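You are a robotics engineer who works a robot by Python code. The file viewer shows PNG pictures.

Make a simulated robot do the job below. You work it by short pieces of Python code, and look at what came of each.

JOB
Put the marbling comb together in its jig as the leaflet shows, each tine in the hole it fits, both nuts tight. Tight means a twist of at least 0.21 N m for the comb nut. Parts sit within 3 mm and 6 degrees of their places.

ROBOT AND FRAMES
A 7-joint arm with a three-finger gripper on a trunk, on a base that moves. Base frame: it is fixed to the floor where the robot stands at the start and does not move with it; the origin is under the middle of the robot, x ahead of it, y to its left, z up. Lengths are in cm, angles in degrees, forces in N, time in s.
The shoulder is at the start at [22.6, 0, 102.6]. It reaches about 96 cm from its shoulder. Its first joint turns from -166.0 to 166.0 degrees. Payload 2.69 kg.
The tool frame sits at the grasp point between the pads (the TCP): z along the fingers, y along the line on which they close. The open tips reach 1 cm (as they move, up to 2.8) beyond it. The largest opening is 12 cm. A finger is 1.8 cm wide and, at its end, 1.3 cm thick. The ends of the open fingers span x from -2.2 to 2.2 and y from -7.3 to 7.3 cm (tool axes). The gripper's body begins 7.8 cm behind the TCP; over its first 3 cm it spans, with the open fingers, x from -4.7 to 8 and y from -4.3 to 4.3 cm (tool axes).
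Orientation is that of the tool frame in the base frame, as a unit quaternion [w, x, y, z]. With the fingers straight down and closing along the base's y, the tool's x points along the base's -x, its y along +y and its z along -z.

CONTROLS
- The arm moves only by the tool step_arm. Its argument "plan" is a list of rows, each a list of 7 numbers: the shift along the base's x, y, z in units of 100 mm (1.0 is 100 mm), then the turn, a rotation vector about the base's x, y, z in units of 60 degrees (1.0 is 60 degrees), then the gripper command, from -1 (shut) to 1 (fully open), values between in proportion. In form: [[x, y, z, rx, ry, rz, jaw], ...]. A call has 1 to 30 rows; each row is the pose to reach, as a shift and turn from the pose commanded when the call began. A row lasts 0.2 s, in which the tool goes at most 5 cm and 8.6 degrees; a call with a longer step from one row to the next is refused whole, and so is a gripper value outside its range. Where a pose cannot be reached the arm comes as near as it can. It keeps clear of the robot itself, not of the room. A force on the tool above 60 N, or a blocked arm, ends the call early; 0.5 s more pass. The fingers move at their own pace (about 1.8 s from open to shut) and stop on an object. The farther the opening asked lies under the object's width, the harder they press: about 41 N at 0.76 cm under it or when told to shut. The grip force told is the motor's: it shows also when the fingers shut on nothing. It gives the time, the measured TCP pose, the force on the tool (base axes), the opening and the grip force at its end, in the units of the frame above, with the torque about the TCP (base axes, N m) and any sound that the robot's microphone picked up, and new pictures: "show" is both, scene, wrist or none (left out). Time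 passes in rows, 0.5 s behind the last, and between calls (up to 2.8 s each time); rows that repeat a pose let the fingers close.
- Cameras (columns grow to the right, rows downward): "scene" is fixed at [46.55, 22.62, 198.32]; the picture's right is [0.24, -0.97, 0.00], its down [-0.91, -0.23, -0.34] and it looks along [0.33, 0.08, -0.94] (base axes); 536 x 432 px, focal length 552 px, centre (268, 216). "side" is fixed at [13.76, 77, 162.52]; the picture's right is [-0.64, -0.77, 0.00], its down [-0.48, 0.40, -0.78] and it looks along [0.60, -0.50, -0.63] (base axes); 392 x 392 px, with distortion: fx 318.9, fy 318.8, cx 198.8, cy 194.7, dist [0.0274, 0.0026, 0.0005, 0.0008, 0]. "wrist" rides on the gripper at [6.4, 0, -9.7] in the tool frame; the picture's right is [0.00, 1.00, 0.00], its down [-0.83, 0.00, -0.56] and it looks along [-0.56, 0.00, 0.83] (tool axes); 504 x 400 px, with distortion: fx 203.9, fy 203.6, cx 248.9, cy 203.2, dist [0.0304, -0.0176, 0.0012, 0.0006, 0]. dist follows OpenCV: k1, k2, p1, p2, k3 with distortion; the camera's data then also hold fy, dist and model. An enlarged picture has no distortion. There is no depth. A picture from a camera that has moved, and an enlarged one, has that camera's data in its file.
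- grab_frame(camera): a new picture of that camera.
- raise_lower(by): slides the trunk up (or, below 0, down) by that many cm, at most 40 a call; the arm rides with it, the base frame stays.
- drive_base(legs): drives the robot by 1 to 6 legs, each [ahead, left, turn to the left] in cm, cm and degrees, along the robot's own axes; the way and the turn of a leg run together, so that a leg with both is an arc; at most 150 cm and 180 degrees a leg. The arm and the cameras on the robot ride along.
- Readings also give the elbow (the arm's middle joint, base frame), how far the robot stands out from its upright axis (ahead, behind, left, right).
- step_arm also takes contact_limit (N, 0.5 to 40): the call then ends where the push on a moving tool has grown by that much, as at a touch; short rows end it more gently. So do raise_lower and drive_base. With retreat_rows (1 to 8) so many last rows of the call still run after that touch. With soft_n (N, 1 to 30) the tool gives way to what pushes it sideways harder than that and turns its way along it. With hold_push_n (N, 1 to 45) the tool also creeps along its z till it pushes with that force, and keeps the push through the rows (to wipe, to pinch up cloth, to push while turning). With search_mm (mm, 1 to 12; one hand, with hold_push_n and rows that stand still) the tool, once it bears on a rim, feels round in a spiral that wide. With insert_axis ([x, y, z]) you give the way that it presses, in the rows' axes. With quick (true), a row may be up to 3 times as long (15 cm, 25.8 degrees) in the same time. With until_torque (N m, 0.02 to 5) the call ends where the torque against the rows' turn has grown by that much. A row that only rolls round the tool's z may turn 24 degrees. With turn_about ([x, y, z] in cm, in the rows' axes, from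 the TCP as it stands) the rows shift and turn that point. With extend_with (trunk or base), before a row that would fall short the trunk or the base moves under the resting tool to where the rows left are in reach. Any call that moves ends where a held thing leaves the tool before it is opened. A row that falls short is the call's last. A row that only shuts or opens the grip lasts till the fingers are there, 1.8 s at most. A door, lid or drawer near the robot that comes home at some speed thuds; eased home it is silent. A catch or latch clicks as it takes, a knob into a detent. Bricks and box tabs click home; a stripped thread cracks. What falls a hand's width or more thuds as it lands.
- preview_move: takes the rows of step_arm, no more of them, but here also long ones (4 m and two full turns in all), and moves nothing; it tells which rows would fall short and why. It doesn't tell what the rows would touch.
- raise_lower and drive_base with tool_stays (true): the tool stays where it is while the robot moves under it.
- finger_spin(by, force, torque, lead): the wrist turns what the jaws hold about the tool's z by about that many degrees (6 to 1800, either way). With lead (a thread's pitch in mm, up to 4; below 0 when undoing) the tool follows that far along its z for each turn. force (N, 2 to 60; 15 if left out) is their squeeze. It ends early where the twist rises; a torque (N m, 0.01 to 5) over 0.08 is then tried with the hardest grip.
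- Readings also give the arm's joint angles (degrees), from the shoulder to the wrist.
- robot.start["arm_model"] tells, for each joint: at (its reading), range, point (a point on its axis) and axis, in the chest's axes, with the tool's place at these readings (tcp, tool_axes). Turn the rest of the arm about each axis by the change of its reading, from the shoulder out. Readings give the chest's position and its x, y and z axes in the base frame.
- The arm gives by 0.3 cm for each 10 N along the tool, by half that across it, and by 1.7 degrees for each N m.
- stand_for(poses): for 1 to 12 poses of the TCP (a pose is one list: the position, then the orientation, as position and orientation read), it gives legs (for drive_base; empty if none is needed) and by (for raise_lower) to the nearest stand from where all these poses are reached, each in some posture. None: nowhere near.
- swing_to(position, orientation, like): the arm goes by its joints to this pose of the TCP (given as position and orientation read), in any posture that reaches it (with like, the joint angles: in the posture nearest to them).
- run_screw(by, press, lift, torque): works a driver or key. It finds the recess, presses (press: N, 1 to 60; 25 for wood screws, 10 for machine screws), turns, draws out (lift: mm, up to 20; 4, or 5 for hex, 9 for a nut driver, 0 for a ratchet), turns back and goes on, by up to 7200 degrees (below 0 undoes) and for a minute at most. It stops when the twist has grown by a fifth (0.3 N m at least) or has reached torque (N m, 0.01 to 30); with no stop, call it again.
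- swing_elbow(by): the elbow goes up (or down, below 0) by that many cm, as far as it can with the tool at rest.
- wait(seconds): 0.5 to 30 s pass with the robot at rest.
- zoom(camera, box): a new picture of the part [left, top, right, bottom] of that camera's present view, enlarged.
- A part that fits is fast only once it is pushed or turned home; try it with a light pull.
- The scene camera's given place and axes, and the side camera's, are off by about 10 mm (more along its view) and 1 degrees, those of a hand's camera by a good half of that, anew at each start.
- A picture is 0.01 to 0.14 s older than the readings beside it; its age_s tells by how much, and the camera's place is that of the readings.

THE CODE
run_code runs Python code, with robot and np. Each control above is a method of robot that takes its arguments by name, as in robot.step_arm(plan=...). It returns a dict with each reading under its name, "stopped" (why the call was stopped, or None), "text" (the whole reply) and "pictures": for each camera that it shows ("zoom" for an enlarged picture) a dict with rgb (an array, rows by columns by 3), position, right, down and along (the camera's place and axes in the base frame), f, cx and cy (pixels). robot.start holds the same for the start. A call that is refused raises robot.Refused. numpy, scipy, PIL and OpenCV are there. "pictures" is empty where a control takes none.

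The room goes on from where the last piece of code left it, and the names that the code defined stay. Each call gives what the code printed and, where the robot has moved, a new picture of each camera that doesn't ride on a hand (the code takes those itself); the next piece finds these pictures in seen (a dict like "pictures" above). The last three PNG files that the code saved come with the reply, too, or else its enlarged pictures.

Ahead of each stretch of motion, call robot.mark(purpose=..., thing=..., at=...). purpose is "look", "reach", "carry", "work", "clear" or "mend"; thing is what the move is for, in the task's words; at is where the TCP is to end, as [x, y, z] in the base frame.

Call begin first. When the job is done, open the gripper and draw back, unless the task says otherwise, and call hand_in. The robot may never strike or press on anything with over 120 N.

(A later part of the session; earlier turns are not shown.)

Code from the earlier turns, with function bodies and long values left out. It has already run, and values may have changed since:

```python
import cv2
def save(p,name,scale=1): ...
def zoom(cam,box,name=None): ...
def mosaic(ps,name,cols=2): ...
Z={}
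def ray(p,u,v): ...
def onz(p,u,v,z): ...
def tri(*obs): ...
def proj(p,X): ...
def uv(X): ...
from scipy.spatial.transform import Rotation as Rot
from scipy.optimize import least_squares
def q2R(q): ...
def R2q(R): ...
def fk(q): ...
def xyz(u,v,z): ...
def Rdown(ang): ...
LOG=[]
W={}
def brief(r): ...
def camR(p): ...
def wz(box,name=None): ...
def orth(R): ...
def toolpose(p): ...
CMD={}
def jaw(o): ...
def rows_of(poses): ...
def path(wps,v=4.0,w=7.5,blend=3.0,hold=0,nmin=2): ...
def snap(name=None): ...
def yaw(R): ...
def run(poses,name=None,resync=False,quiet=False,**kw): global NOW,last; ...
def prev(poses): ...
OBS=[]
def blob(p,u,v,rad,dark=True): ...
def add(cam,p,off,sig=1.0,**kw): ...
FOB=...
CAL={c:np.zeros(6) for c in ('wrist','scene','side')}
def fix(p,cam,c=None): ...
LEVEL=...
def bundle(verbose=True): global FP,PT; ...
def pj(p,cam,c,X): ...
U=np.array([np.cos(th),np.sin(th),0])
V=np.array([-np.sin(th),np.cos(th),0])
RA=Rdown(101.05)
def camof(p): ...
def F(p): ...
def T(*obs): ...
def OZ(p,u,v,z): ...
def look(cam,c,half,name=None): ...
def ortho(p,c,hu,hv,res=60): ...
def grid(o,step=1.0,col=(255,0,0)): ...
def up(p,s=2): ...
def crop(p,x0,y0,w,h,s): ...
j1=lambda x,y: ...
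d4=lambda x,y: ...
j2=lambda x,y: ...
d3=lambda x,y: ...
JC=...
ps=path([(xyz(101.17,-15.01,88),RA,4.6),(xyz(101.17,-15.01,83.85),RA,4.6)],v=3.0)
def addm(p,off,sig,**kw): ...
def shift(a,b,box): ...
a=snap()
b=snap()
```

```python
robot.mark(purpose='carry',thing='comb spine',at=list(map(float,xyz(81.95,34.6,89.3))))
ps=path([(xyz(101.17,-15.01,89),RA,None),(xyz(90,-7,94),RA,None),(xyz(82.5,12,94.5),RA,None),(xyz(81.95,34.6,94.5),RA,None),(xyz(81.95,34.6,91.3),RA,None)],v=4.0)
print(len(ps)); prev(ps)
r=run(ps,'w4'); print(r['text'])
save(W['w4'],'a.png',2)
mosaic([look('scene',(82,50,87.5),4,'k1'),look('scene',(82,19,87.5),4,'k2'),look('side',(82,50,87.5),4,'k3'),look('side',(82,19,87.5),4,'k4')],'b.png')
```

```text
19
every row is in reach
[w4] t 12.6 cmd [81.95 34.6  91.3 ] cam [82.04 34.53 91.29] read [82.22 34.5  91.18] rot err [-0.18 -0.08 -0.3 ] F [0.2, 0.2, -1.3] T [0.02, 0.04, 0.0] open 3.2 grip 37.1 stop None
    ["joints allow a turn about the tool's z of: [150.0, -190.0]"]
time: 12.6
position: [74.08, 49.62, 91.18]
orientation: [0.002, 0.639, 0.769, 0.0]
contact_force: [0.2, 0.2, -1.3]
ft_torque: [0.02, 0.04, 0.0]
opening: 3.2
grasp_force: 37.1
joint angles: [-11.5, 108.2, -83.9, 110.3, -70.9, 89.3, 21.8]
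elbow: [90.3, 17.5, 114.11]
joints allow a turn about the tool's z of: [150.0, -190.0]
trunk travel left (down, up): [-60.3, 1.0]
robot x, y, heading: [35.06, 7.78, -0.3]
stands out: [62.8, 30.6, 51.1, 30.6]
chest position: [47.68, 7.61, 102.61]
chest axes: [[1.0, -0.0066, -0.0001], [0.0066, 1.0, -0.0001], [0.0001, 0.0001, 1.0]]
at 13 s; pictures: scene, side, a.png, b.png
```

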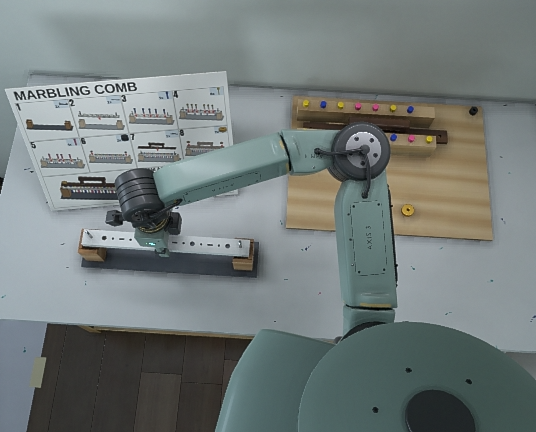

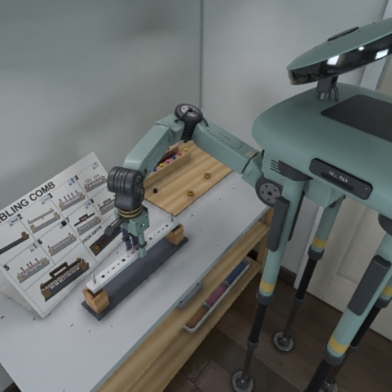

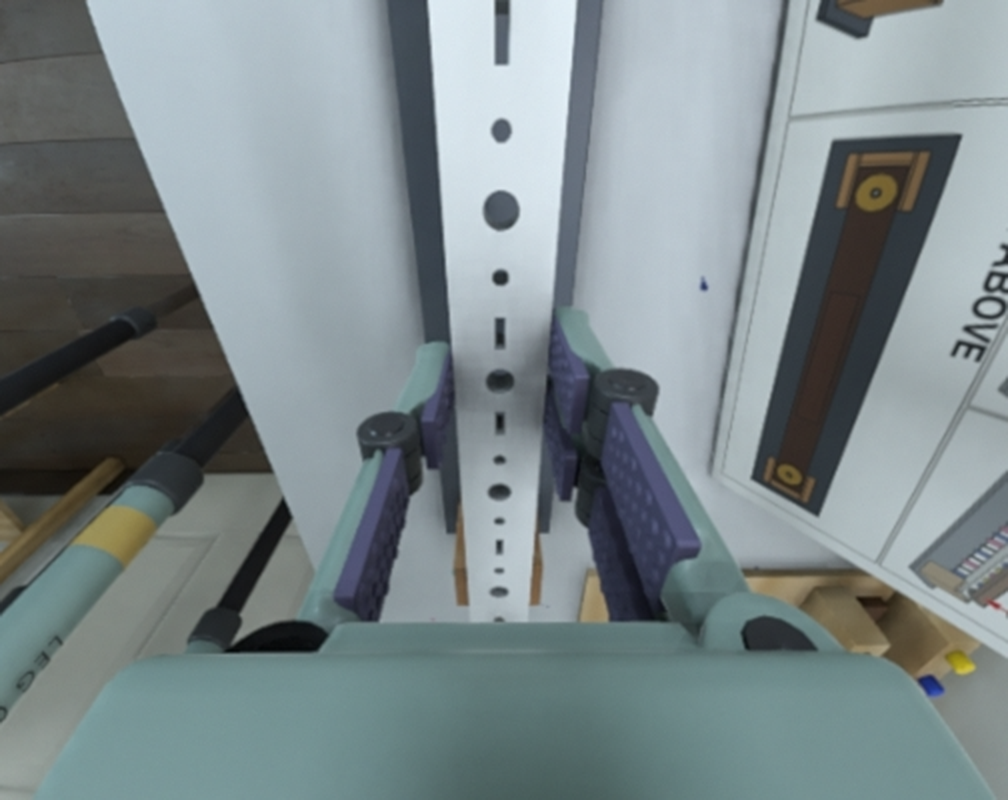

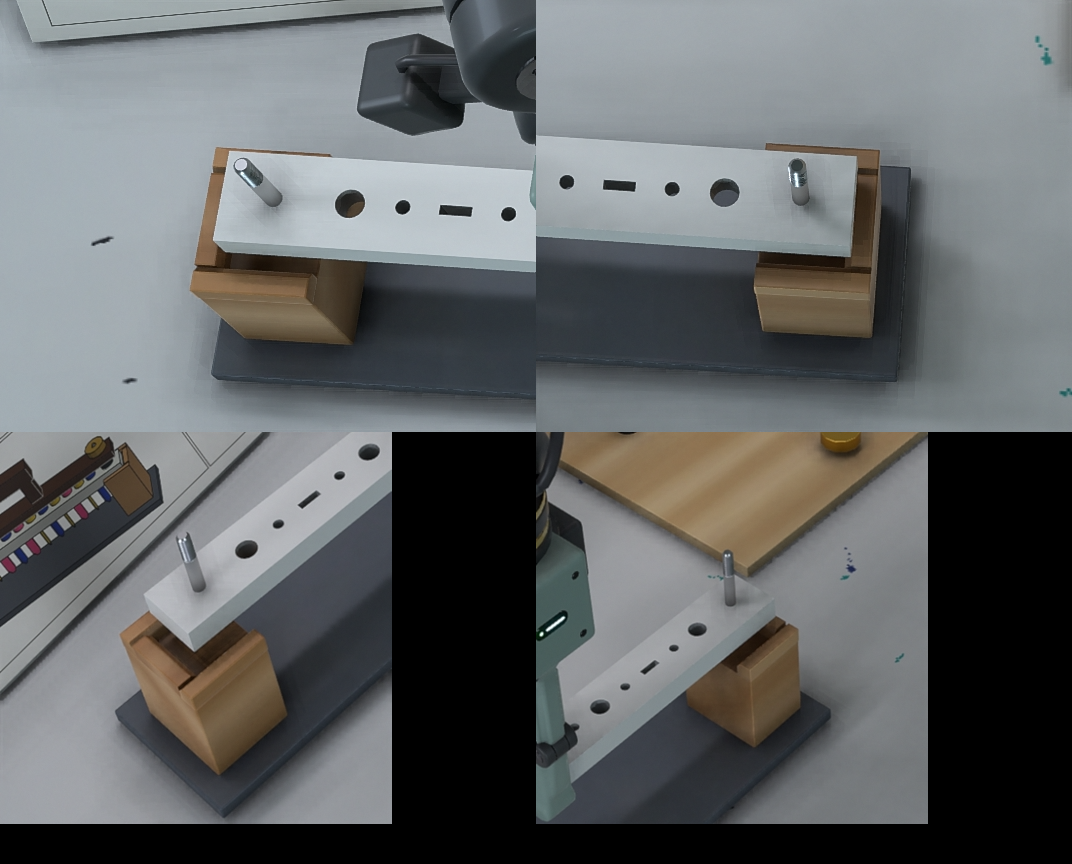

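```python
a=T((Z['k1'],350,204),(Z['k3'],246.5,549.5-432)); b=T((Z['k2'],724.7-536,192.5),(Z['k4'],697.3-536,629.3-432))
print('h1',a,'h15',b)
print('h2',T((Z['k1'],402.7,207.3),(Z['k3'],278.5,524-432)),'h14',T((Z['k2'],672.3-536,189),(Z['k4'],673.7-536,648-432)))
J={k:uv(PT[k]) for k in ('Lfo','Lfi','Lno','Lni','Rfo','Rfi','Rno','Rni')}
J={k:T(*JC[k]) for k in J}
cL=np.mean([J[k] for k in J if k[0]=='L'],0); cR=np.mean([J[k] for k in J if k[0]=='R'],0); print(cL,cR,(cL+cR)/2,np.degrees(np.arctan2(cL[0]-cR[0],cL[1]-cR[1])))
print('spine',(a+b)/2,np.degrees(np.arctan2(a[0]-b[0],a[1]-b[1])),np.degrees(np.arctan2(a[2]-b[2],a[1]-b[1])))
mosaic([wz([180,0,320,111],'w4a'),wz([180,100,320,211],'w4b'),wz([180,200,320,311],'w4c'),wz([208,245,292,312],'w4d')],'a.png')
```

```text
h1 [82.11 46.64 89.56  0.02] h15 [82.04 21.63 89.51  0.01]
h2 [82.1  44.85 89.58  0.02] h14 [82.05 23.42 89.5   0.01]
[81.93 50.3  87.25  0.02] [82.   18.56 87.29  0.01] [81.96 34.43 87.27  0.02] -0.11860280067744985
spine [82.07 34.14 89.53  0.01] 0.16546226339033565 0.12555523045177305
at 13 s; pictures: a.png
```

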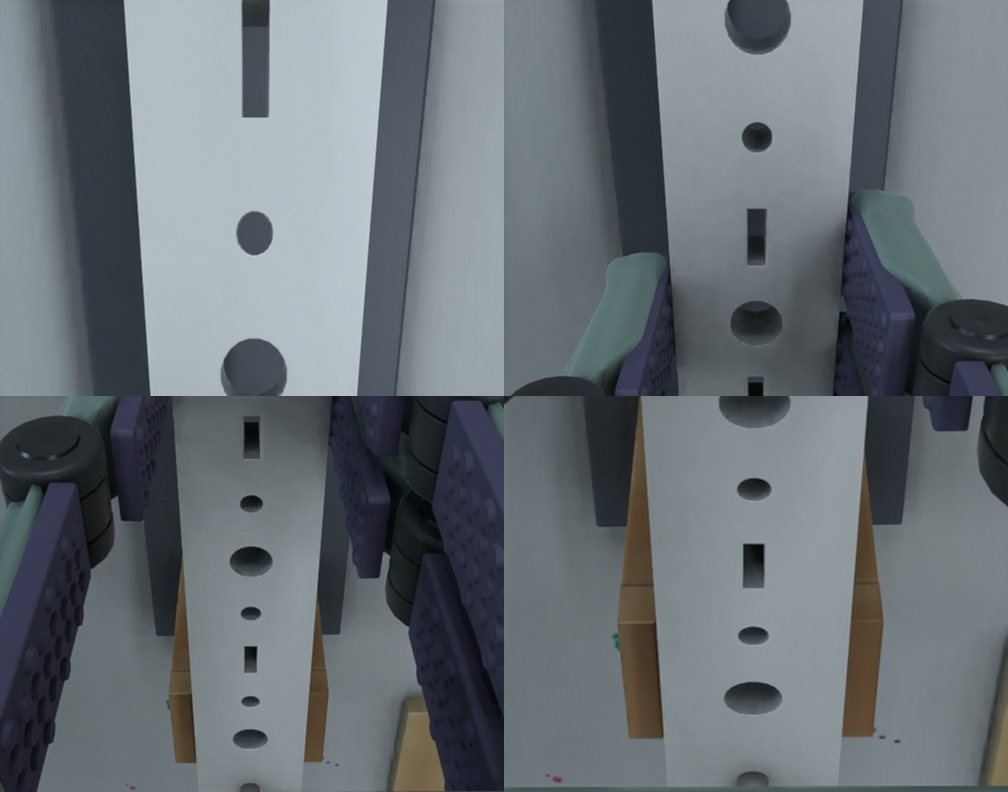

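```python
RJ=Rdown(101.05+0.28)
c=(81.95-0.11,34.6+0.29)
ps=[(xyz(*c,z),RJ,2.3) for z in (91.0,90.6,90.2,89.9,89.65,89.45,89.3,89.15)]
r=run(ps,'w5',contact_limit=6)
mosaic([look('scene',(82,50,87.5),4,'k5'),look('scene',(82,19,87.5),4,'k6'),look('side',(82,50,87.5),4,'k7'),look('side',(82,19,87.5),4,'k8')],'b.png')
```

```text
[w5] t 15.0 cmd [81.84 34.89 89.15] cam [81.87 34.86 89.37] read [82.01 34.83 89.62] rot err [-0.07 -0.06 -0.23] F [0.5, -0.3, -0.2] T [0.04, 0.03, -0.08] open 3.2 grip 36.1 stop stopped in row 8: the force on the tool changed by as much as was asked; the commanded pose now lies on the row's line, as far along as the tool got
    ["joints allow a turn about the tool's z of: [150.0, -190.0]", "stopped in row 8: the force on the tool changed by as much as was asked; the commanded pose now lies on the row's line, as far along as the tool got"]
at 15 s; pictures: scene, side, b.png
```

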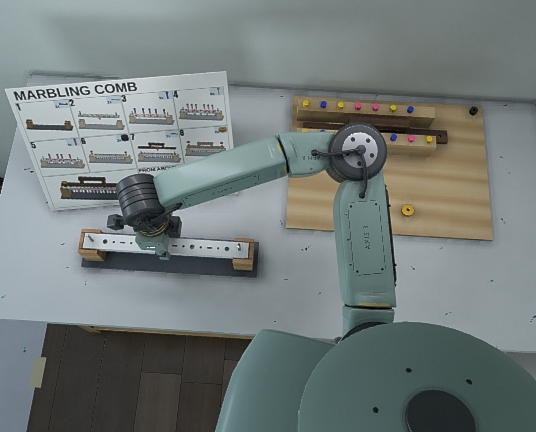

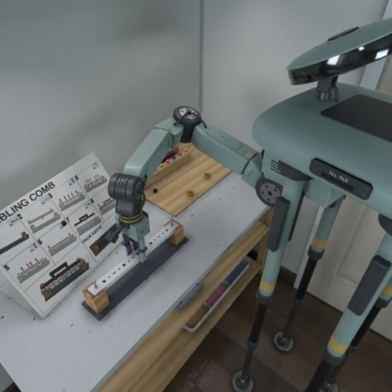

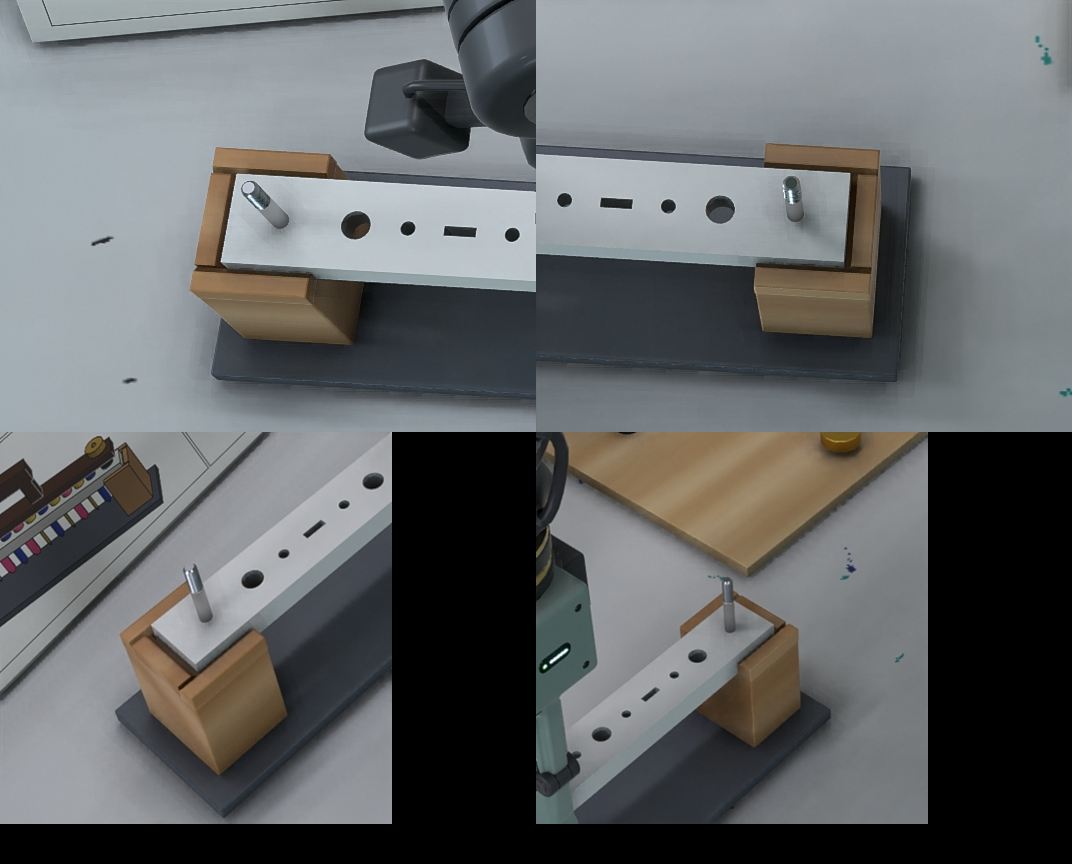

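```python
CMD['p']=xyz(*c,89.47); CMD['R']=RJ
mosaic([wz([180,0,320,111],'w5a'),wz([180,100,320,211],'w5b'),wz([180,200,320,311],'w5c'),wz([208,245,292,312],'w5d')],'a.png')
addm(Z['k1'],(0,0),.7,H1=(350,204),H2=(402.7,207.3)); addm(Z['k3'],(0,432),.7,H1=(246.5,549.5),H2=(278.5,524),H4=(339.5,475.5))
addm(Z['k2'],(536,0),.7,H15=(724.7,192.5),H14=(672.3,189),H12=(566.7,182.3)); addm(Z['k4'],(536,432),.7,H15=(697.3,629.3),H14=(673.7,648),H12=(625.3,686.7),H11=(600,707))
addm(W['w4a'],(0,0),1.2,H4=(254.7,233)); addm(W['w4b'],(504,0),1,H6=(757,137),H8=(756,323)); addm(W['w4c'],(0,396),1,H10=(251.5,503.5),H11=(251,561.5),H12=(251,613)); addm(W['w4d'],(504,396),1,H14=(753.3,635.3),H15=(753,698))
addm(W['w4d'],(504,396),1.5,Rni=(617.5,622),Rno=(628,738),Rfi=(882,620),Rfo=(874,736))
addm(Z['k5'],(0,0),.7,G1=(355.7,225.5),G2=(407.7,228.5),G4=(512,235)); addm(Z['k7'],(0,432),.7,G1=(252.5,579),G2=(284,553.7),G4=(344,504.5),G5=(373,481))
addm(Z['k6'],(536,0),.7,G15=(720.3,209.5),G14=(668.3,206.3),G12=(564.5,200)); addm(Z['k8'],(536,432),.7,G15=(697.3,656.3),G14=(674.3,675),G12=(626.5,714),G11=(601.5,734.3))
print(W['w2']['position'],W['w2a']['position'],W['w2c']['position'],W['w5']['position'],W['w5a']['position'])
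```

```text
[101.02  10.9   93.52] [101.02  10.9   93.52] [101.02  10.9   93.52] [72.43 56.2  99.06] [72.43 56.2  99.06]
at 15 s; pictures: a.png
```

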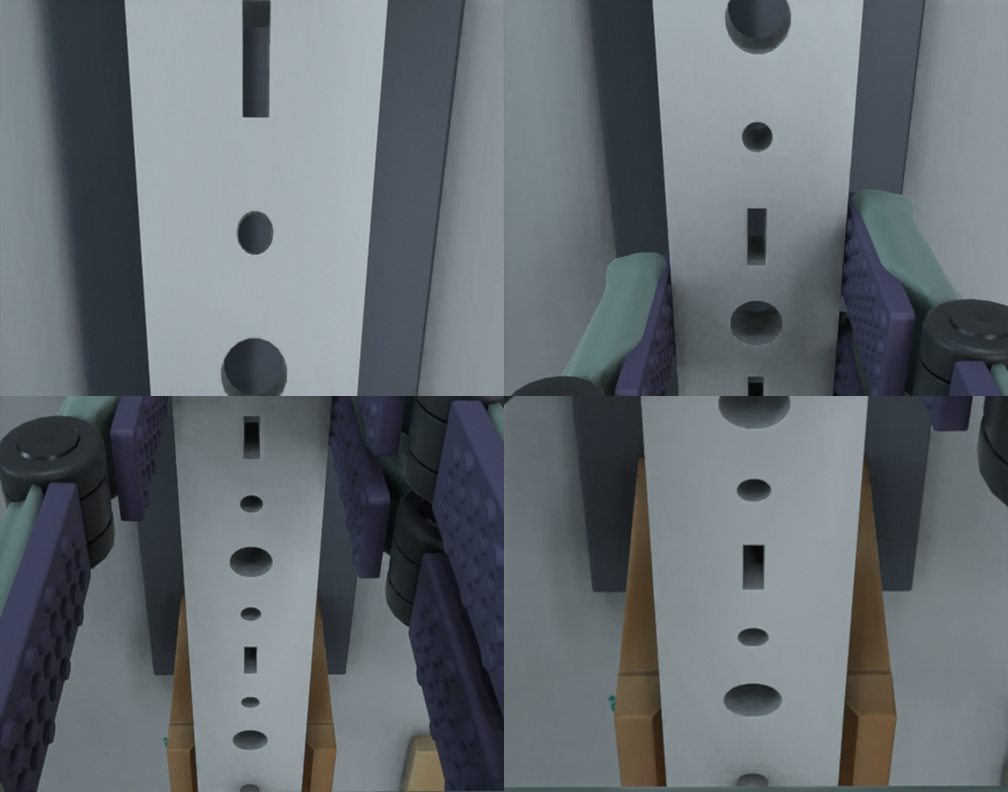

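```python
addm(W['w5a'],(0,0),1.2,G4=(255,232.5)); addm(W['w5b'],(504,0),1,G6=(757.3,136.7),G8=(756.3,323)); addm(W['w5c'],(0,396),1,G10=(251.5,504),G11=(251,562),G12=(250.7,613.7)); addm(W['w5d'],(504,396),1,G14=(753,636.7),G15=(752.5,699.7))
addm(W['w5d'],(504,396),1.5,Rni=(615,717),Rfi=(895.5,715))
from scipy.sparse import lil_matrix
def bundle2():
    global PT,FP,VN,SP
    isH=lambda n:n[0] in 'hHG' and n[1:].isdigit()
    names=sorted({o[0] for o in OBS if not isH(o[0]) and len({tuple(np.round(q[2]['position'],1)) for q in OBS if q[0]==o[0]})>1})
    X0=[tri(*[(fix(o[2],o[1]),o[3],o[4]) for o in OBS if o[0]==n])[0] for n in names]
    ops=sorted({f[5] for f in FOB}); key=lambda p:tuple(np.round(p['position'],2))
    views=sorted({key(o[2]) for o in OBS if o[1]=='wrist'})
    sp0=[101.17,-15,82.2,0,0, 82,34.5,89.5,0,0, 81.9,34.8,87.7,0,0]
    x0=np.r_[CAL['wrist'],CAL['scene'],CAL['side'],0.9,1.3,[2.0]*len(ops),sp0,np.zeros(6*len(views)),np.ravel(X0)]
    ns=20+len(ops); nv=ns+15; nb=nv+6*len(views)
    ob=[o for o in OBS if o[0] in names or isH(o[0])]; idx={n:i for i,n in enumerate(names)}
    R0=np.array([orth(camR(o[2])) for o in ob]); P0=np.array([o[2]['position'] for o in ob]); ff=np.array([o[2]['f'] for o in ob]); cc=np.array([[o[2]['cx'],o[2]['cy']] for o in ob]); px=np.array([[o[3],o[4]] for o in ob]); sg=np.array([o[5] for o in ob])
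    ci=np.array([['wrist','scene','side'].index(o[1]) for o in ob]); vi=np.array([views.index(key(o[2])) if o[1]=='wrist' else len(views) for o in ob])
    for f in FOB:
        if '_T' not in f[0]: f[0]['_T']=toolpose(f[0])
    def hole(x,n):
        s=x[ns+5*'hHG'.index(n[0]):][:5]; d=(8-int(n[1:]))*1.8
        return xyz(s[0]+d*np.radians(s[3]),s[1]+d,s[2]+d*np.radians(s[4]))
    def res(x):
        C=x[:18].reshape(3,6); X=x[nb:].reshape(-1,3); vn=np.vstack([x[nv:nb].reshape(-1,6),np.zeros(6)])
        Xs=np.array([hole(x,o[0]) if isH(o[0]) else X[idx[o[0]]] for o in ob])
        Rv=Rot.from_rotvec(vn[vi,3:],degrees=True).as_matrix()@R0
        R=Rv@Rot.from_rotvec(C[ci,3:],degrees=True).as_matrix(); P=P0+vn[vi,:3]+np.einsum('nij,nj->ni',Rv,C[ci,:3])
        q=np.einsum('nji,nj->ni',R,Xs-P); r=list((((q[:,:2]/q[:,2:]*ff[:,None]+cc)-px)/sg[:,None]).ravel())
        for p,u,v,sd,code,o in FOB:
            tp,tR=p['_T']; xx={'s':0,'a':x[19],'b':-x[19]}[code[0]]+(x[18] if code[1]=='+' else -x[18])
            r+=list((pj(p,'wrist',C[0],tp+tR@np.array([xx,sd*o/2,x[20+ops.index(o)]]))-[u-.5,v-.5])/2)
        r+=list(x[:3]/[0.4,0.4,0.7])+list(x[3:6]/0.5)+list(x[6:9]/[1,1,2])+list(x[9:12]/1)+list(x[12:15]/[1,1,2])+list(x[15:18]/1)
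        r+=[(x[18]-0.9)/0.1,(x[19]-1.3)/0.1,(x[20+ops.index(12)]-1.0)/0.05,x[ns+4]/0.03,x[ns+14]/0.03]
        r+=list((vn[:-1]/[.08,.08,.08,.12,.12,.12]).ravel())
        for g in LEVEL:
            z=np.array([X[idx[n],2] for n in g if n in idx])
            if len(z)>1: r+=list((z-z.mean())/0.02)
        return np.array(r)
    s=least_squares(res,x0,x_scale='jac',max_nfev=25); x=s.x
    CAL.update(wrist=x[:6],scene=x[6:12],side=x[12:18]); PT={n:x[nb:].reshape(-1,3)[i] for n,i in idx.items()}; FP=x[18:ns]; SP=x[ns:nv].reshape(3,5); VN=dict(zip(views,x[nv:nb].reshape(-1,6)))
    r=res(x); print('rms',np.sqrt((r**2).mean()),CAL,'fingers',FP,ops)
    sd=np.sqrt(np.diag(np.linalg.inv(s.jac.T@s.jac))); print('sd',sd[:ns]); print(SP); [print(k,v) for k,v in VN.items()]
    for i,o in enumerate(ob):
        if np.hypot(*r[2*i:2*i+2])>2.5: print('out',o[0],o[1],r[2*i:2*i+2]*o[5])
    print('finger res',r[2*len(ob):2*len(ob)+2*len(FOB)]*2)
bundle2()
for n in PT: print(n,uv(PT[n]))
```

```text
rms 0.49221496590594127 {'wrist': array([-0.15, -0.13, -0.99,  0.1 ,  0.26,  0.05]), 'scene': array([ 0.14, -0.12,  1.45, -0.51,  0.51, -0.71]), 'side': array([-0.07, -0.18,  0.4 , -0.47,  0.6 ,  0.01])} fingers [0.89 1.3  2.77 1.  ] [5.2, 12]
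sd [0.04 0.04 0.05 0.08 0.12 0.09 0.14 0.34 0.08 0.16 0.06 0.07 0.21 0.2  0.1  0.09 0.1  0.1  0.01 0.02 0.07 0.05]
[[101.23 -15.06  82.06  -0.02  -0.  ]
 [ 82.    34.51  89.36   0.25   0.06]
 [ 81.84  34.76  87.58  -0.03   0.01]]
(np.float64(72.43), np.float64(56.2), np.float64(99.06)) [-0.01 -0.03  0.06 -0.03  0.    0.  ]
(np.float64(72.69), np.float64(55.93), np.float64(100.97)) [-0.03  0.04 -0.05  0.07  0.01  0.04]
(np.float64(77.24), np.float64(-10.0), np.float64(115.8)) [-0.03 -0.07  0.03  0.05 -0.12 -0.14]
(np.float64(100.78), np.float64(12.4), np.float64(106.57)) [ 0.07 -0.07 -0.01  0.03  0.02  0.01]
(np.float64(101.02), np.float64(10.9), np.float64(93.52)) [-0.01  0.12 -0.03  0.09  0.01  0.  ]
finger res [ 0.07  2.08  0.74 -0.11 -1.02 -0.04 -0.   -1.34  1.11  0.24 -0.43  0.08  0.14 -0.17 -0.66 -1.66 -0.41  2.2   1.21 -0.41 -0.38 -0.2 ]
B0 [118.1    7.06  86.61]
B1 [118.1    3.06  86.61]
B2 [118.1   -0.93  86.61]
B3 [118.11  -4.92  86.61]
B4 [118.1   -8.92  86.61]
B5 [118.13 -12.95  86.61]
B6 [118.11 -16.96  86.6 ]
F0 [110.65   7.04  86.61]
F1 [110.63   3.05  86.61]
F2 [110.63  -0.95  86.61]
F3 [110.65  -4.93  86.61]
F4 [110.63  -8.94  86.61]
F5 [110.61 -12.94  86.6 ]
F6 [110.6  -16.94  86.61]
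F7 [110.64 -20.96  86.61]
Lfi [84.48 48.82 87.06]
Lfo [84.47 52.81 87.06]
Lni [79.28 48.82 87.06]
Lno [79.27 52.79 87.06]
Rfi [84.48 20.81 87.06]
Rfo [84.51 16.82 87.06]
Rni [79.33 20.79 87.07]
Rno [79.33 16.85 87.08]
barR [114.18 -24.96  81.68]
jNL [77.89 53.77 80.52]
jNR [77.96 15.84 80.51]
nut1 [92.8  -2.84 81.99]
nut2 [ 95.04 -16.9   81.98]
sp1 [105.13   4.73  81.82]
sp2 [121.7  -33.47  81.81]
spFL [102.8    1.95  81.96]
spFR [102.88 -32.11  81.97]
spNL [99.61  1.99 81.96]
spNR [ 99.65 -32.07  81.97]
stLt [101.3    0.14  85.68]
stRt [101.27 -30.29  85.68]
at 15 s; pictures: none, as the robot has not moved
```

```python
RACK={('F%d'%i):np.array([110.63,7.05-4*i]) for i in range(8)}; RACK.update({('B%d'%i):np.array([118.11,7.06-4*i]) for i in range(7)})
HOLE={i:np.array([81.84,34.76+(8-i)*1.8]) for i in range(1,16)}; ZS=87.58; ZH=86.61
def fixv(p):
    vn=VN.get(tuple(np.round(p['position'],2))) if camof(p)=='wrist' else None
    return p
robot.mark(purpose='clear',thing='comb spine',at=list(map(float,CMD['p']+[0,0,4])))
r=run([(CMD['p'],RJ,4.6)],'w6')
robot.mark(purpose='reach',thing='blue tine',at=list(map(float,xyz(*RACK['F1'],88.6))))
ps=path([(xyz(81.84,34.85,95),RA,4.6),(xyz(88,14,96.5),RA,2.2),(xyz(*RACK['F1'],95),RA,2.2),(xyz(*RACK['F1'],91.5),RA,2.2)],v=4.2)
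print(len(ps)); r=run(ps,'w7')
save(W['w7'],'a.png',2)
mosaic([look('wrist',(*RACK['F1'],87.5),2.5,'w7a'),look('side',(*RACK['F1'],88),3,'m1'),look('scene',(82,47,87.5),4,'k9'),look('scene',(82,22,87.5),4,'k10')],'b.png')
```

```text
[w6] t 15.5 cmd [81.84 34.89 89.47] cam [81.67 34.84 89.44] read [81.92 34.85 89.41] rot err [-0.07 -0.01 -0.31] F [1.0, -0.2, -0.5] T [0.0, -0.01, -0.02] open 4.56 grip 0.0 stop None
    ['mean force: [0.14, -0.15, 0.07]', "joints allow a turn about the tool's z of: [150.0, -190.0]"]
15
[w7] t 18.9 cmd [110.63   3.05  91.5 ] cam [110.72   2.92  91.54] read [110.75   2.92  91.81] rot err [-0.05  0.03  0.12] F [0.9, -0.8, 0.3] T [0.05, 0.02, 0.0] open 2.14 grip 0.0 stop None
    ["joints allow a turn about the tool's z of: [210.0, -130.0]"]
at 19 s; pictures: scene, side, a.png, b.png
```

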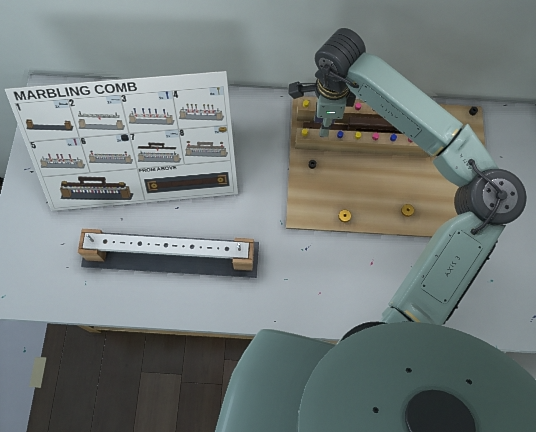

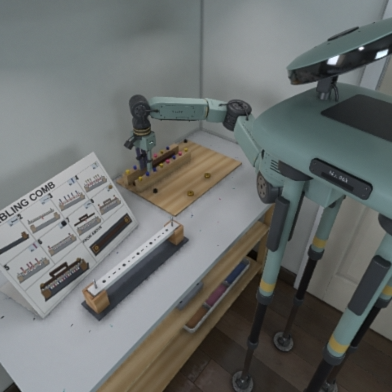

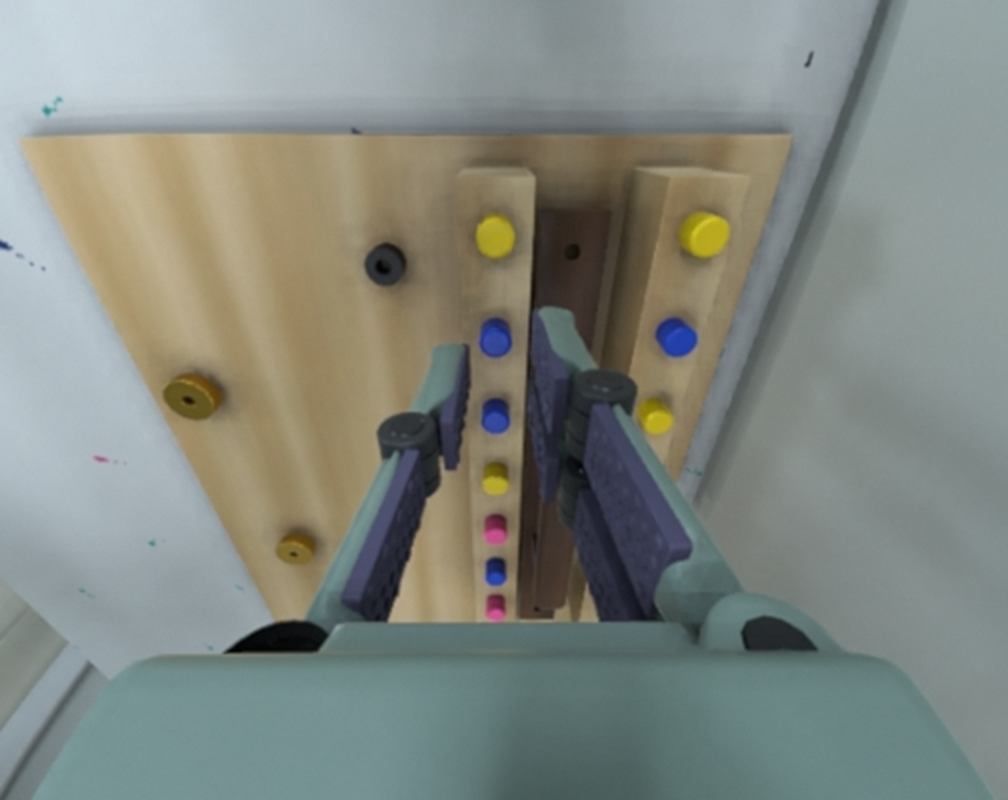

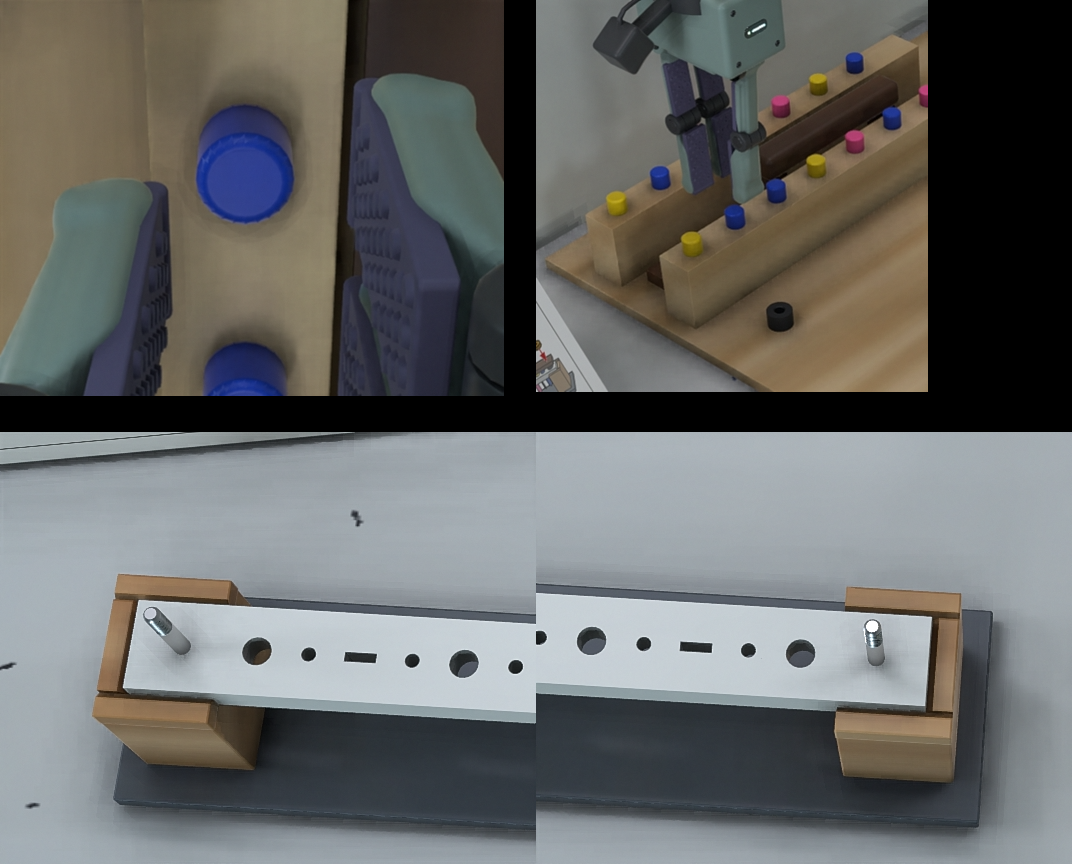

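```python
def cmask(rgb,col):
    a=cv2.GaussianBlur(rgb.astype(np.float32),(0,0),0.8); R_,G_,B_=a[...,0],a[...,1],a[...,2]; s=R_+G_+B_+1e-3
    if col=='b': return ((B_-np.maximum(R_,G_))/s>0.14)&(B_>45)
    if col=='y': return ((np.minimum(R_,G_)-B_)/s>0.25)&(G_>0.75*R_)&(s>90)
    if col=='p': return ((R_-G_)/s>0.16)&(B_>G_*1.08)&(s>70)
def contour(p,col,at):
    m=cmask(p['rgb'],col).astype(np.uint8); m=cv2.morphologyEx(m,cv2.MORPH_CLOSE,np.ones((3,3),np.uint8))
    cs,_=cv2.findContours(m,cv2.RETR_EXTERNAL,cv2.CHAIN_APPROX_NONE); cs=[k for k in cs if len(k)>30]
    k=max(cs,key=lambda k:cv2.pointPolygonTest(k,(float(at[0]),float(at[1])),True))[:,0].astype(float)
    H_,W_=m.shape; return k[(k[:,0]>1)&(k[:,1]>1)&(k[:,0]<W_-2)&(k[:,1]<H_-2)]
an=np.linspace(0,2*np.pi,72,endpoint=False); CIR=np.stack([np.cos(an),np.sin(an),0*an],1)
def pin(P,X):
    d=X-P['position']; z=d@P['along']; return np.stack([P['f']*(d@P['right'])/z+P['cx'],P['f']*(d@P['down'])/z+P['cy']],-1)
def hulldist(q,pts):
    h=q[cv2.convexHull(q.astype(np.float32),returnPoints=False)[:,0]]; e=np.roll(h,-1,0)-h; n=np.stack([e[:,1],-e[:,0]],1); n/=np.linalg.norm(n,axis=1)[:,None]+1e-12
    if ((h.mean(0)-h)*n).sum(1).mean()>0: n=-n
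    return (((pts[:,None]-h[None])*n[None]).sum(2)).max(1)
def headpts(c,r,h,ch=0.1): return np.vstack([c+CIR*(r-ch),c+CIR*r-[0,0,ch],c+CIR*r-[0,0,h]])
HD=dict(r=0.68,h=1.1)
def fithead(p,col,c,free=False):
    P=F(p); k=contour(p,col,pin(P,xyz(c[0],c[1],c[2]-0.4)))
    def res(x): return hulldist(pin(P,headpts(xyz(x[0],x[1],c[2]),*((x[2],x[3]) if free else (HD['r'],HD['h'])))),k)+0.5
    s=least_squares(res,[c[0],c[1]]+([0.68,1.1] if free else []),loss='soft_l1',diff_step=None)
    return s.x,np.abs(s.fun).mean()
COL=dict(B0='y',B1='b',B2='y',B3='p',B4='p',B5='y',B6='b',F0='y',F1='b',F2='b',F3='y',F4='p',F5='b',F6='p',F7='y')
for pn,ns in (('w7a',['F1']),('w1e',['F3','F4','B3','B4']),('w1f',['F5','F6','B5','B6'])):
    for n in ns: print(pn,n,*fithead(W[pn],COL[n],(*RACK[n],ZH),True))
for n in ('F0','F1','F2','F3','B1'): print('s1',n,*fithead(Z['s1'],COL[n],(*RACK[n],ZH),True))
def intool(p):
    P=F(p); tp,tR=toolpose(p); return dict(P,position=tR.T@(P['position']-tp),right=tR.T@P['right'],down=tR.T@P['down'],along=tR.T@P['along'])
def onplane(P,u,v,ax,val):
    o,d=ray(P,u-.5,v-.5); return o+d*(val-o[ax])/d[ax]
P=intool(W['w7a'])
for (u,v,x) in ((167,185,.89),(172,312,-.89),(355,82,2.19),(349,220,.41),(344,282,-.41)): print(onplane(P,u,v,0,x))
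print('finger back',onplane(P,56,195,2,2.7),onplane(P,472,93,2,2.7))
for i,(k,u,v) in {1:('k9',257,651.3-432),5:('k9',464,664-432),11:('k10',591.5-536,641-432),15:('k10',800.7-536,653.5-432)}.items(): print(i,OZ(Z[k],u,v,ZS),HOLE[i])
```

```text
w7a F1 [110.54   2.82   0.66   1.23] 1.1948026668563534
w1e F3 [110.64  -4.87   0.65   1.24] 0.7273637166776286
w1e F4 [110.63  -8.93   0.68   1.19] 0.4294987419019926
w1e B3 [118.22  -4.86   0.67   1.2 ] 0.4603587994885326
w1e B4 [118.23  -8.92   0.66   1.21] 0.5600155942204392
w1f F5 [110.64 -12.98   0.66   1.24] 0.4789946301364939
w1f F6 [110.63 -17.04   0.67   1.21] 0.36664260963860906
w1f B5 [118.21 -12.97   0.64   1.22] 0.44244858999345715
w1f B6 [118.25 -17.04   0.65   1.23] 0.3946997953523362
s1 F0 [110.67   7.03   0.64   1.23] 0.3157424525054026
s1 F1 [110.68   3.02   0.65   1.22] 0.3431322155296126
s1 F2 [110.68  -0.99   0.65   1.2 ] 0.3546346494765721
s1 F3 [110.68  -4.99   0.64   1.21] 0.36698641461068165
s1 B1 [118.15   3.03   0.66   1.19] 0.3086261043048
[ 0.89 -1.1   2.79]
[-0.89 -1.1   2.8 ]
[2.19 1.09 2.74]
[0.41 1.11 2.82]
[-0.41  1.07  2.73]
finger back [ 0.8  -2.43  2.7 ] [2.08 2.42 2.7 ]
1 [81.82 47.35 87.58] [81.84 47.36]
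5 [81.82 40.15 87.58] [81.84 40.16]
11 [81.83 29.35 87.58] [81.84 29.36]
15 [81.84 22.15 87.58] [81.84 22.16]
at 19 s; pictures: none, as the robot has not moved
```

```python
HD=dict(r=0.655,h=1.21)
for n in RACK: RACK[n]=np.array([110.65 if n[0]=='F' else 118.15,7.03-4*int(n[1])])
GONE=set()
def moved(P,tp,d):
    Rr=cv2.Rodrigues(np.radians(d[3]*U+d[4]*V+np.array([0,0,d[5]])))[0]
    return dict(P,position=tp+Rr@(P['position']-tp)+xyz(*d[:3]),right=Rr@P['right'],down=Rr@P['down'],along=Rr@P['along'])
def locrack(target,show=None):
    """true tool position (u,v,z) from the heads in the rack"""
    pics=[wz([180,95,320,206]),wz([180,180,320,291])]
    side=(280,420) if target[0]=='F' else (80,220)
    pics.append(wz([side[0],95,side[1],206]))
    tp,tR=toolpose(pics[0]); items=[]
    for p in pics:
        P=F(p)
        for n in RACK:
            if n in GONE: continue
            q=pin(P,headpts(xyz(*RACK[n],ZH),HD['r'],HD['h']))
            if q.min()<8 or q[:,0].max()>496 or q[:,1].max()>388: continue
            try: k=contour(p,COL[n],q.mean(0))
            except ValueError: continue
            if len(k)<30 or np.linalg.norm(k.mean(0)-q.mean(0))>25: continue
            if cv2.contourArea(k.astype(np.float32))<0.85*cv2.contourArea(cv2.convexHull(q.astype(np.float32))): continue
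            items.append((n,P,k[::max(1,len(k)//60)]))
    def res(d):
        r=[]
        for n,P,k in items: r+=list((hulldist(pin(moved(P,tp,d),headpts(xyz(*RACK[n],ZH),HD['r'],HD['h'])),k)+0.5)/(3 if n==target else 6))
        return np.r_[r,d[:3]/[.15,.15,.1],d[3:]/0.12]
    s=least_squares(res,np.zeros(6),loss='soft_l1',f_scale=0.5)
    t=uv(tp)+s.x[:3]
    print('locrack',[i[0] for i in items],'d',s.x,'true',t,'cmd',uv(CMD['p']),'res',np.abs(s.fun[:-6]).mean()*5)
    if show: mosaic(pics,show)
    return t
t=locrack('F1','a.png')
```

```text
locrack ['F0', 'F1', 'F2', 'F3', 'F4', 'B0', 'B1'] d [ 0.11  0.1  -0.23  0.01 -0.03 -0.08] true [110.83   3.01  91.32] cmd [110.63   3.05  91.5 ] res 0.5711421463434613
at 19 s; pictures: a.png
```

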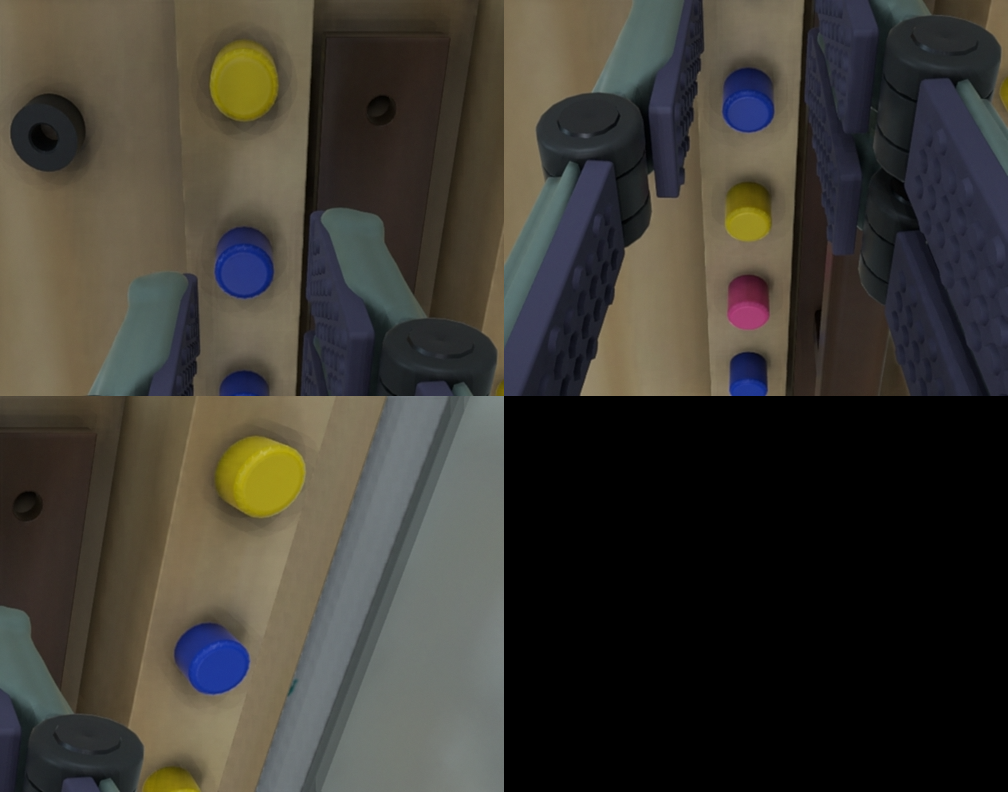

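```python
off=t-uv(CMD['p']); tg=np.array([RACK['F1'][0]-0.07,RACK['F1'][1],ZH-0.9+2.78])-off
ps=path([(xyz(*tg[:2],tg[2]+1.5),RA,2.2),(xyz(*tg),RA,2.2)],v=1.8,blend=0.8)
r=run(ps,'w8'); t8=locrack('F1','a.png')
mosaic([look('wrist',(*RACK['F1'],86.3),2.5,'w8a'),look('side',(*RACK['F1'],88),3,'m2')],'b.png')
```

```text
[w8] t 20.2 cmd [110.38   3.07  88.67] cam [110.41   2.95  88.73] read [110.61   2.83  88.92] rot err [-0.1  -0.05  0.05] F [-0.7, 0.7, 0.6] T [0.0, 0.0, 0.01] open 2.14 grip 0.1 stop None
    ["joints allow a turn about the tool's z of: [210.0, -130.0]"]
locrack ['F0', 'F1', 'F2', 'F3', 'B0', 'B1'] d [ 0.11  0.14 -0.27  0.04 -0.02 -0.06] true [110.52   3.08  88.47] cmd [110.38   3.07  88.67] res 1.0140362952636746
at 20 s; pictures: scene, side, a.png, b.png
```

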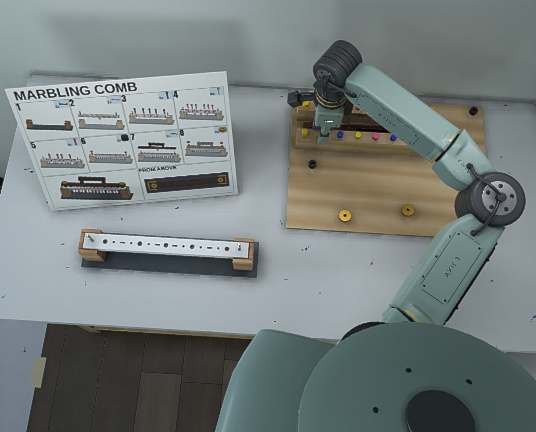

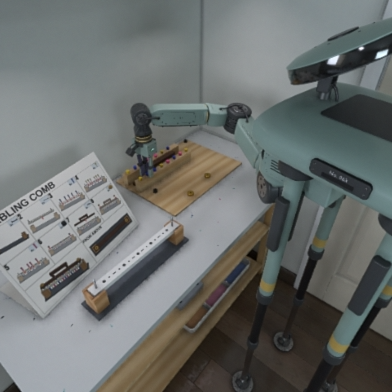

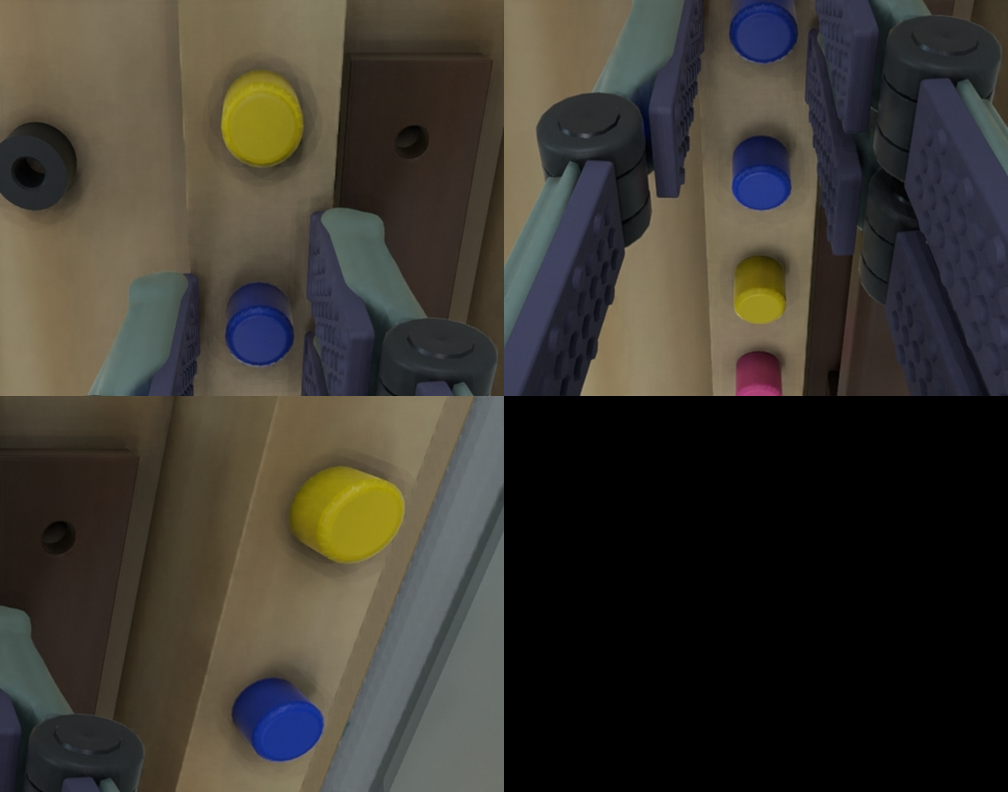

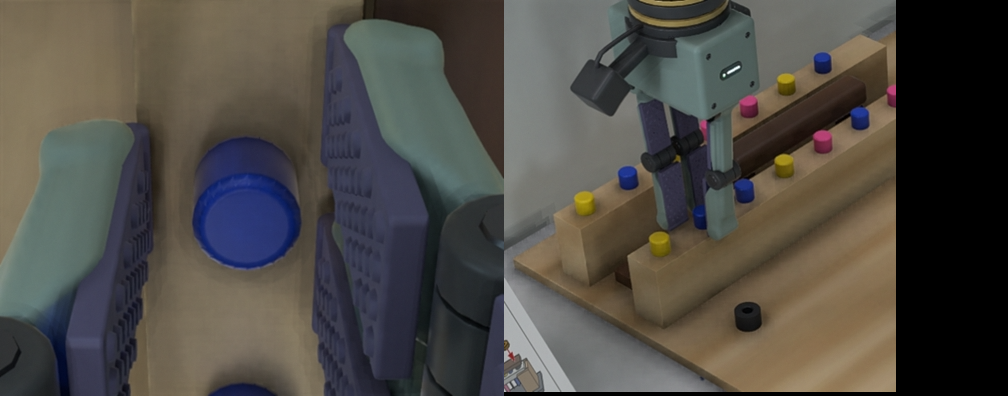

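```python
r=run([(CMD['p'],RA,0.65)],'w9')
mosaic([look('wrist',(*RACK['F1'],86.3),2.5,'w9a'),look('side',(*RACK['F1'],88),3,'m2')],'b.png')
print(fithead(W['w8a'],'b',(*RACK['F1'],ZH+.25)),uv(toolpose(W['w8a'])[0]))
```

```text
[w9] t 21.2 cmd [110.38   3.07  88.67] cam [110.43   2.94  88.72] read [110.62   2.83  88.9 ] rot err [-0.1  -0.09  0.05] F [0.8, -0.4, 0.4] T [0.0, 0.04, 0.02] open 1.18 grip 25.0 stop None
    ['mean force: [0.39, 0.05, 0.06]', "joints allow a turn about the tool's z of: [210.0, -130.0]"]
(array([110.54,   2.88]), np.float64(2.6903695816817663)) [110.41   2.95  88.73]
at 21 s; pictures: scene, side, b.png
```

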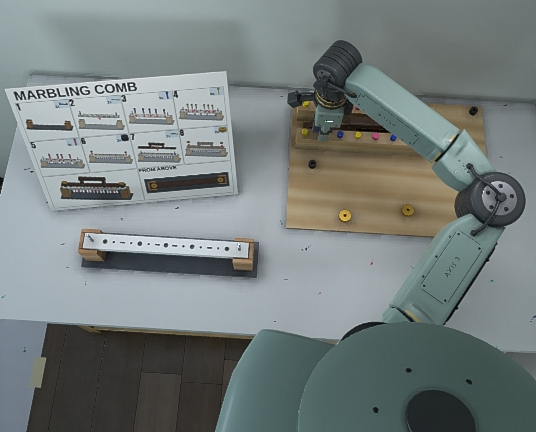

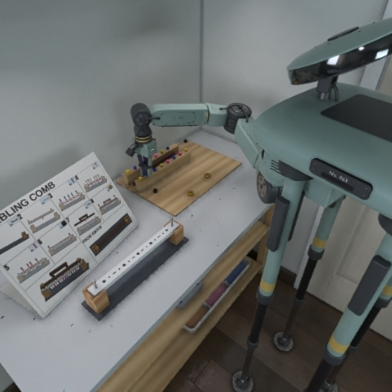

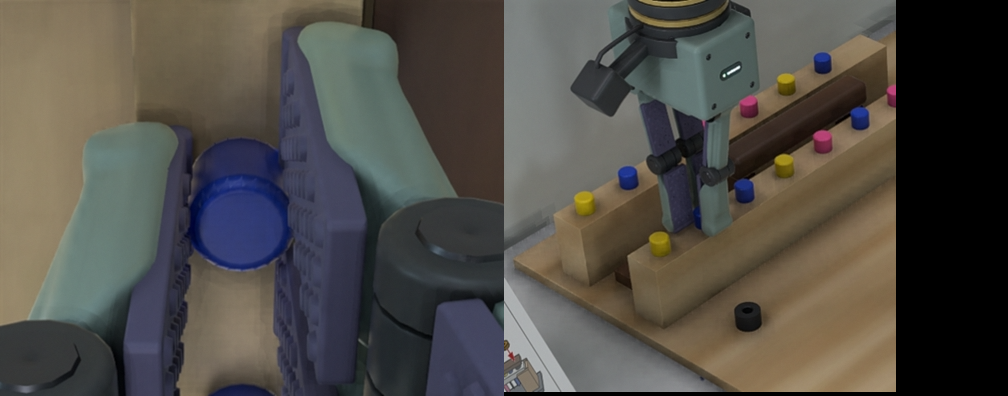

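```python
OFFJ=np.array([0.0,-0.05,0.0])
def carry(hole,zhover,R=RA,ztrav=99.5):
    a=uv(CMD['p']); h=np.array([hole[0],hole[1]])
    wps=[(xyz(a[0],a[1],a[2]+8.0),R,None)]
    mid=np.array([88.5,min(h[1]-6,17)])
    wps+=[(xyz(*mid,ztrav+0.5),R,None),(xyz(*h,ztrav),R,None),(xyz(*h,zhover),R,None)]
    return path(wps,v=4.2,blend=2.2)
robot.mark(purpose='carry',thing='blue tine',at=list(map(float,xyz(*HOLE[1],90.7))))
ps=carry(HOLE[1]-[0.065,0]-OFFJ[:2],96.3); print(len(ps)); print([uv(p[0]).round(1).tolist() for p in ps])
r=run(ps,'w10'); GONE.add('F1')
save(W['w10'],'a.png',2)
mosaic([look('wrist',(*HOLE[1],90),2.5,'w10a'),look('side',(*HOLE[1],90),3,'m3'),look('scene',(*HOLE[1],90),3,'m4'),look('scene',(110.6,3,85.4),3,'m5')],'b.png')
```

```text
18
[[110.4, 3.1, 90.1], [110.4, 3.1, 94.0], [109.1, 3.9, 96.8], [105.7, 6.0, 97.4], [102.2, 8.3, 97.9], [98.8, 10.5, 98.4], [95.3, 12.7, 99.0], [91.8, 14.9, 99.5], [88.8, 17.4, 99.9], [87.6, 21.2, 99.9], [86.7, 25.3, 99.9], [85.8, 29.3, 99.8], [84.9, 33.4, 99.7], [84.0, 37.5, 99.7], [83.1, 41.5, 99.6], [82.2, 45.5, 99.5], [81.8, 47.4, 97.6], [81.8, 47.4, 96.3]]
[w10] t 25.3 cmd [81.78 47.41 96.3 ] cam [81.81 47.27 96.14] read [82.   47.22 96.17] rot err [ 0.05 -0.09  0.04] F [0.1, 0.7, -0.8] T [0.0, 0.0, 0.02] open 1.18 grip 24.4 stop None
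    ["joints allow a turn about the tool's z of: [160.0, -190.0]"]
at 25 s; pictures: scene, side, a.png, b.png
```

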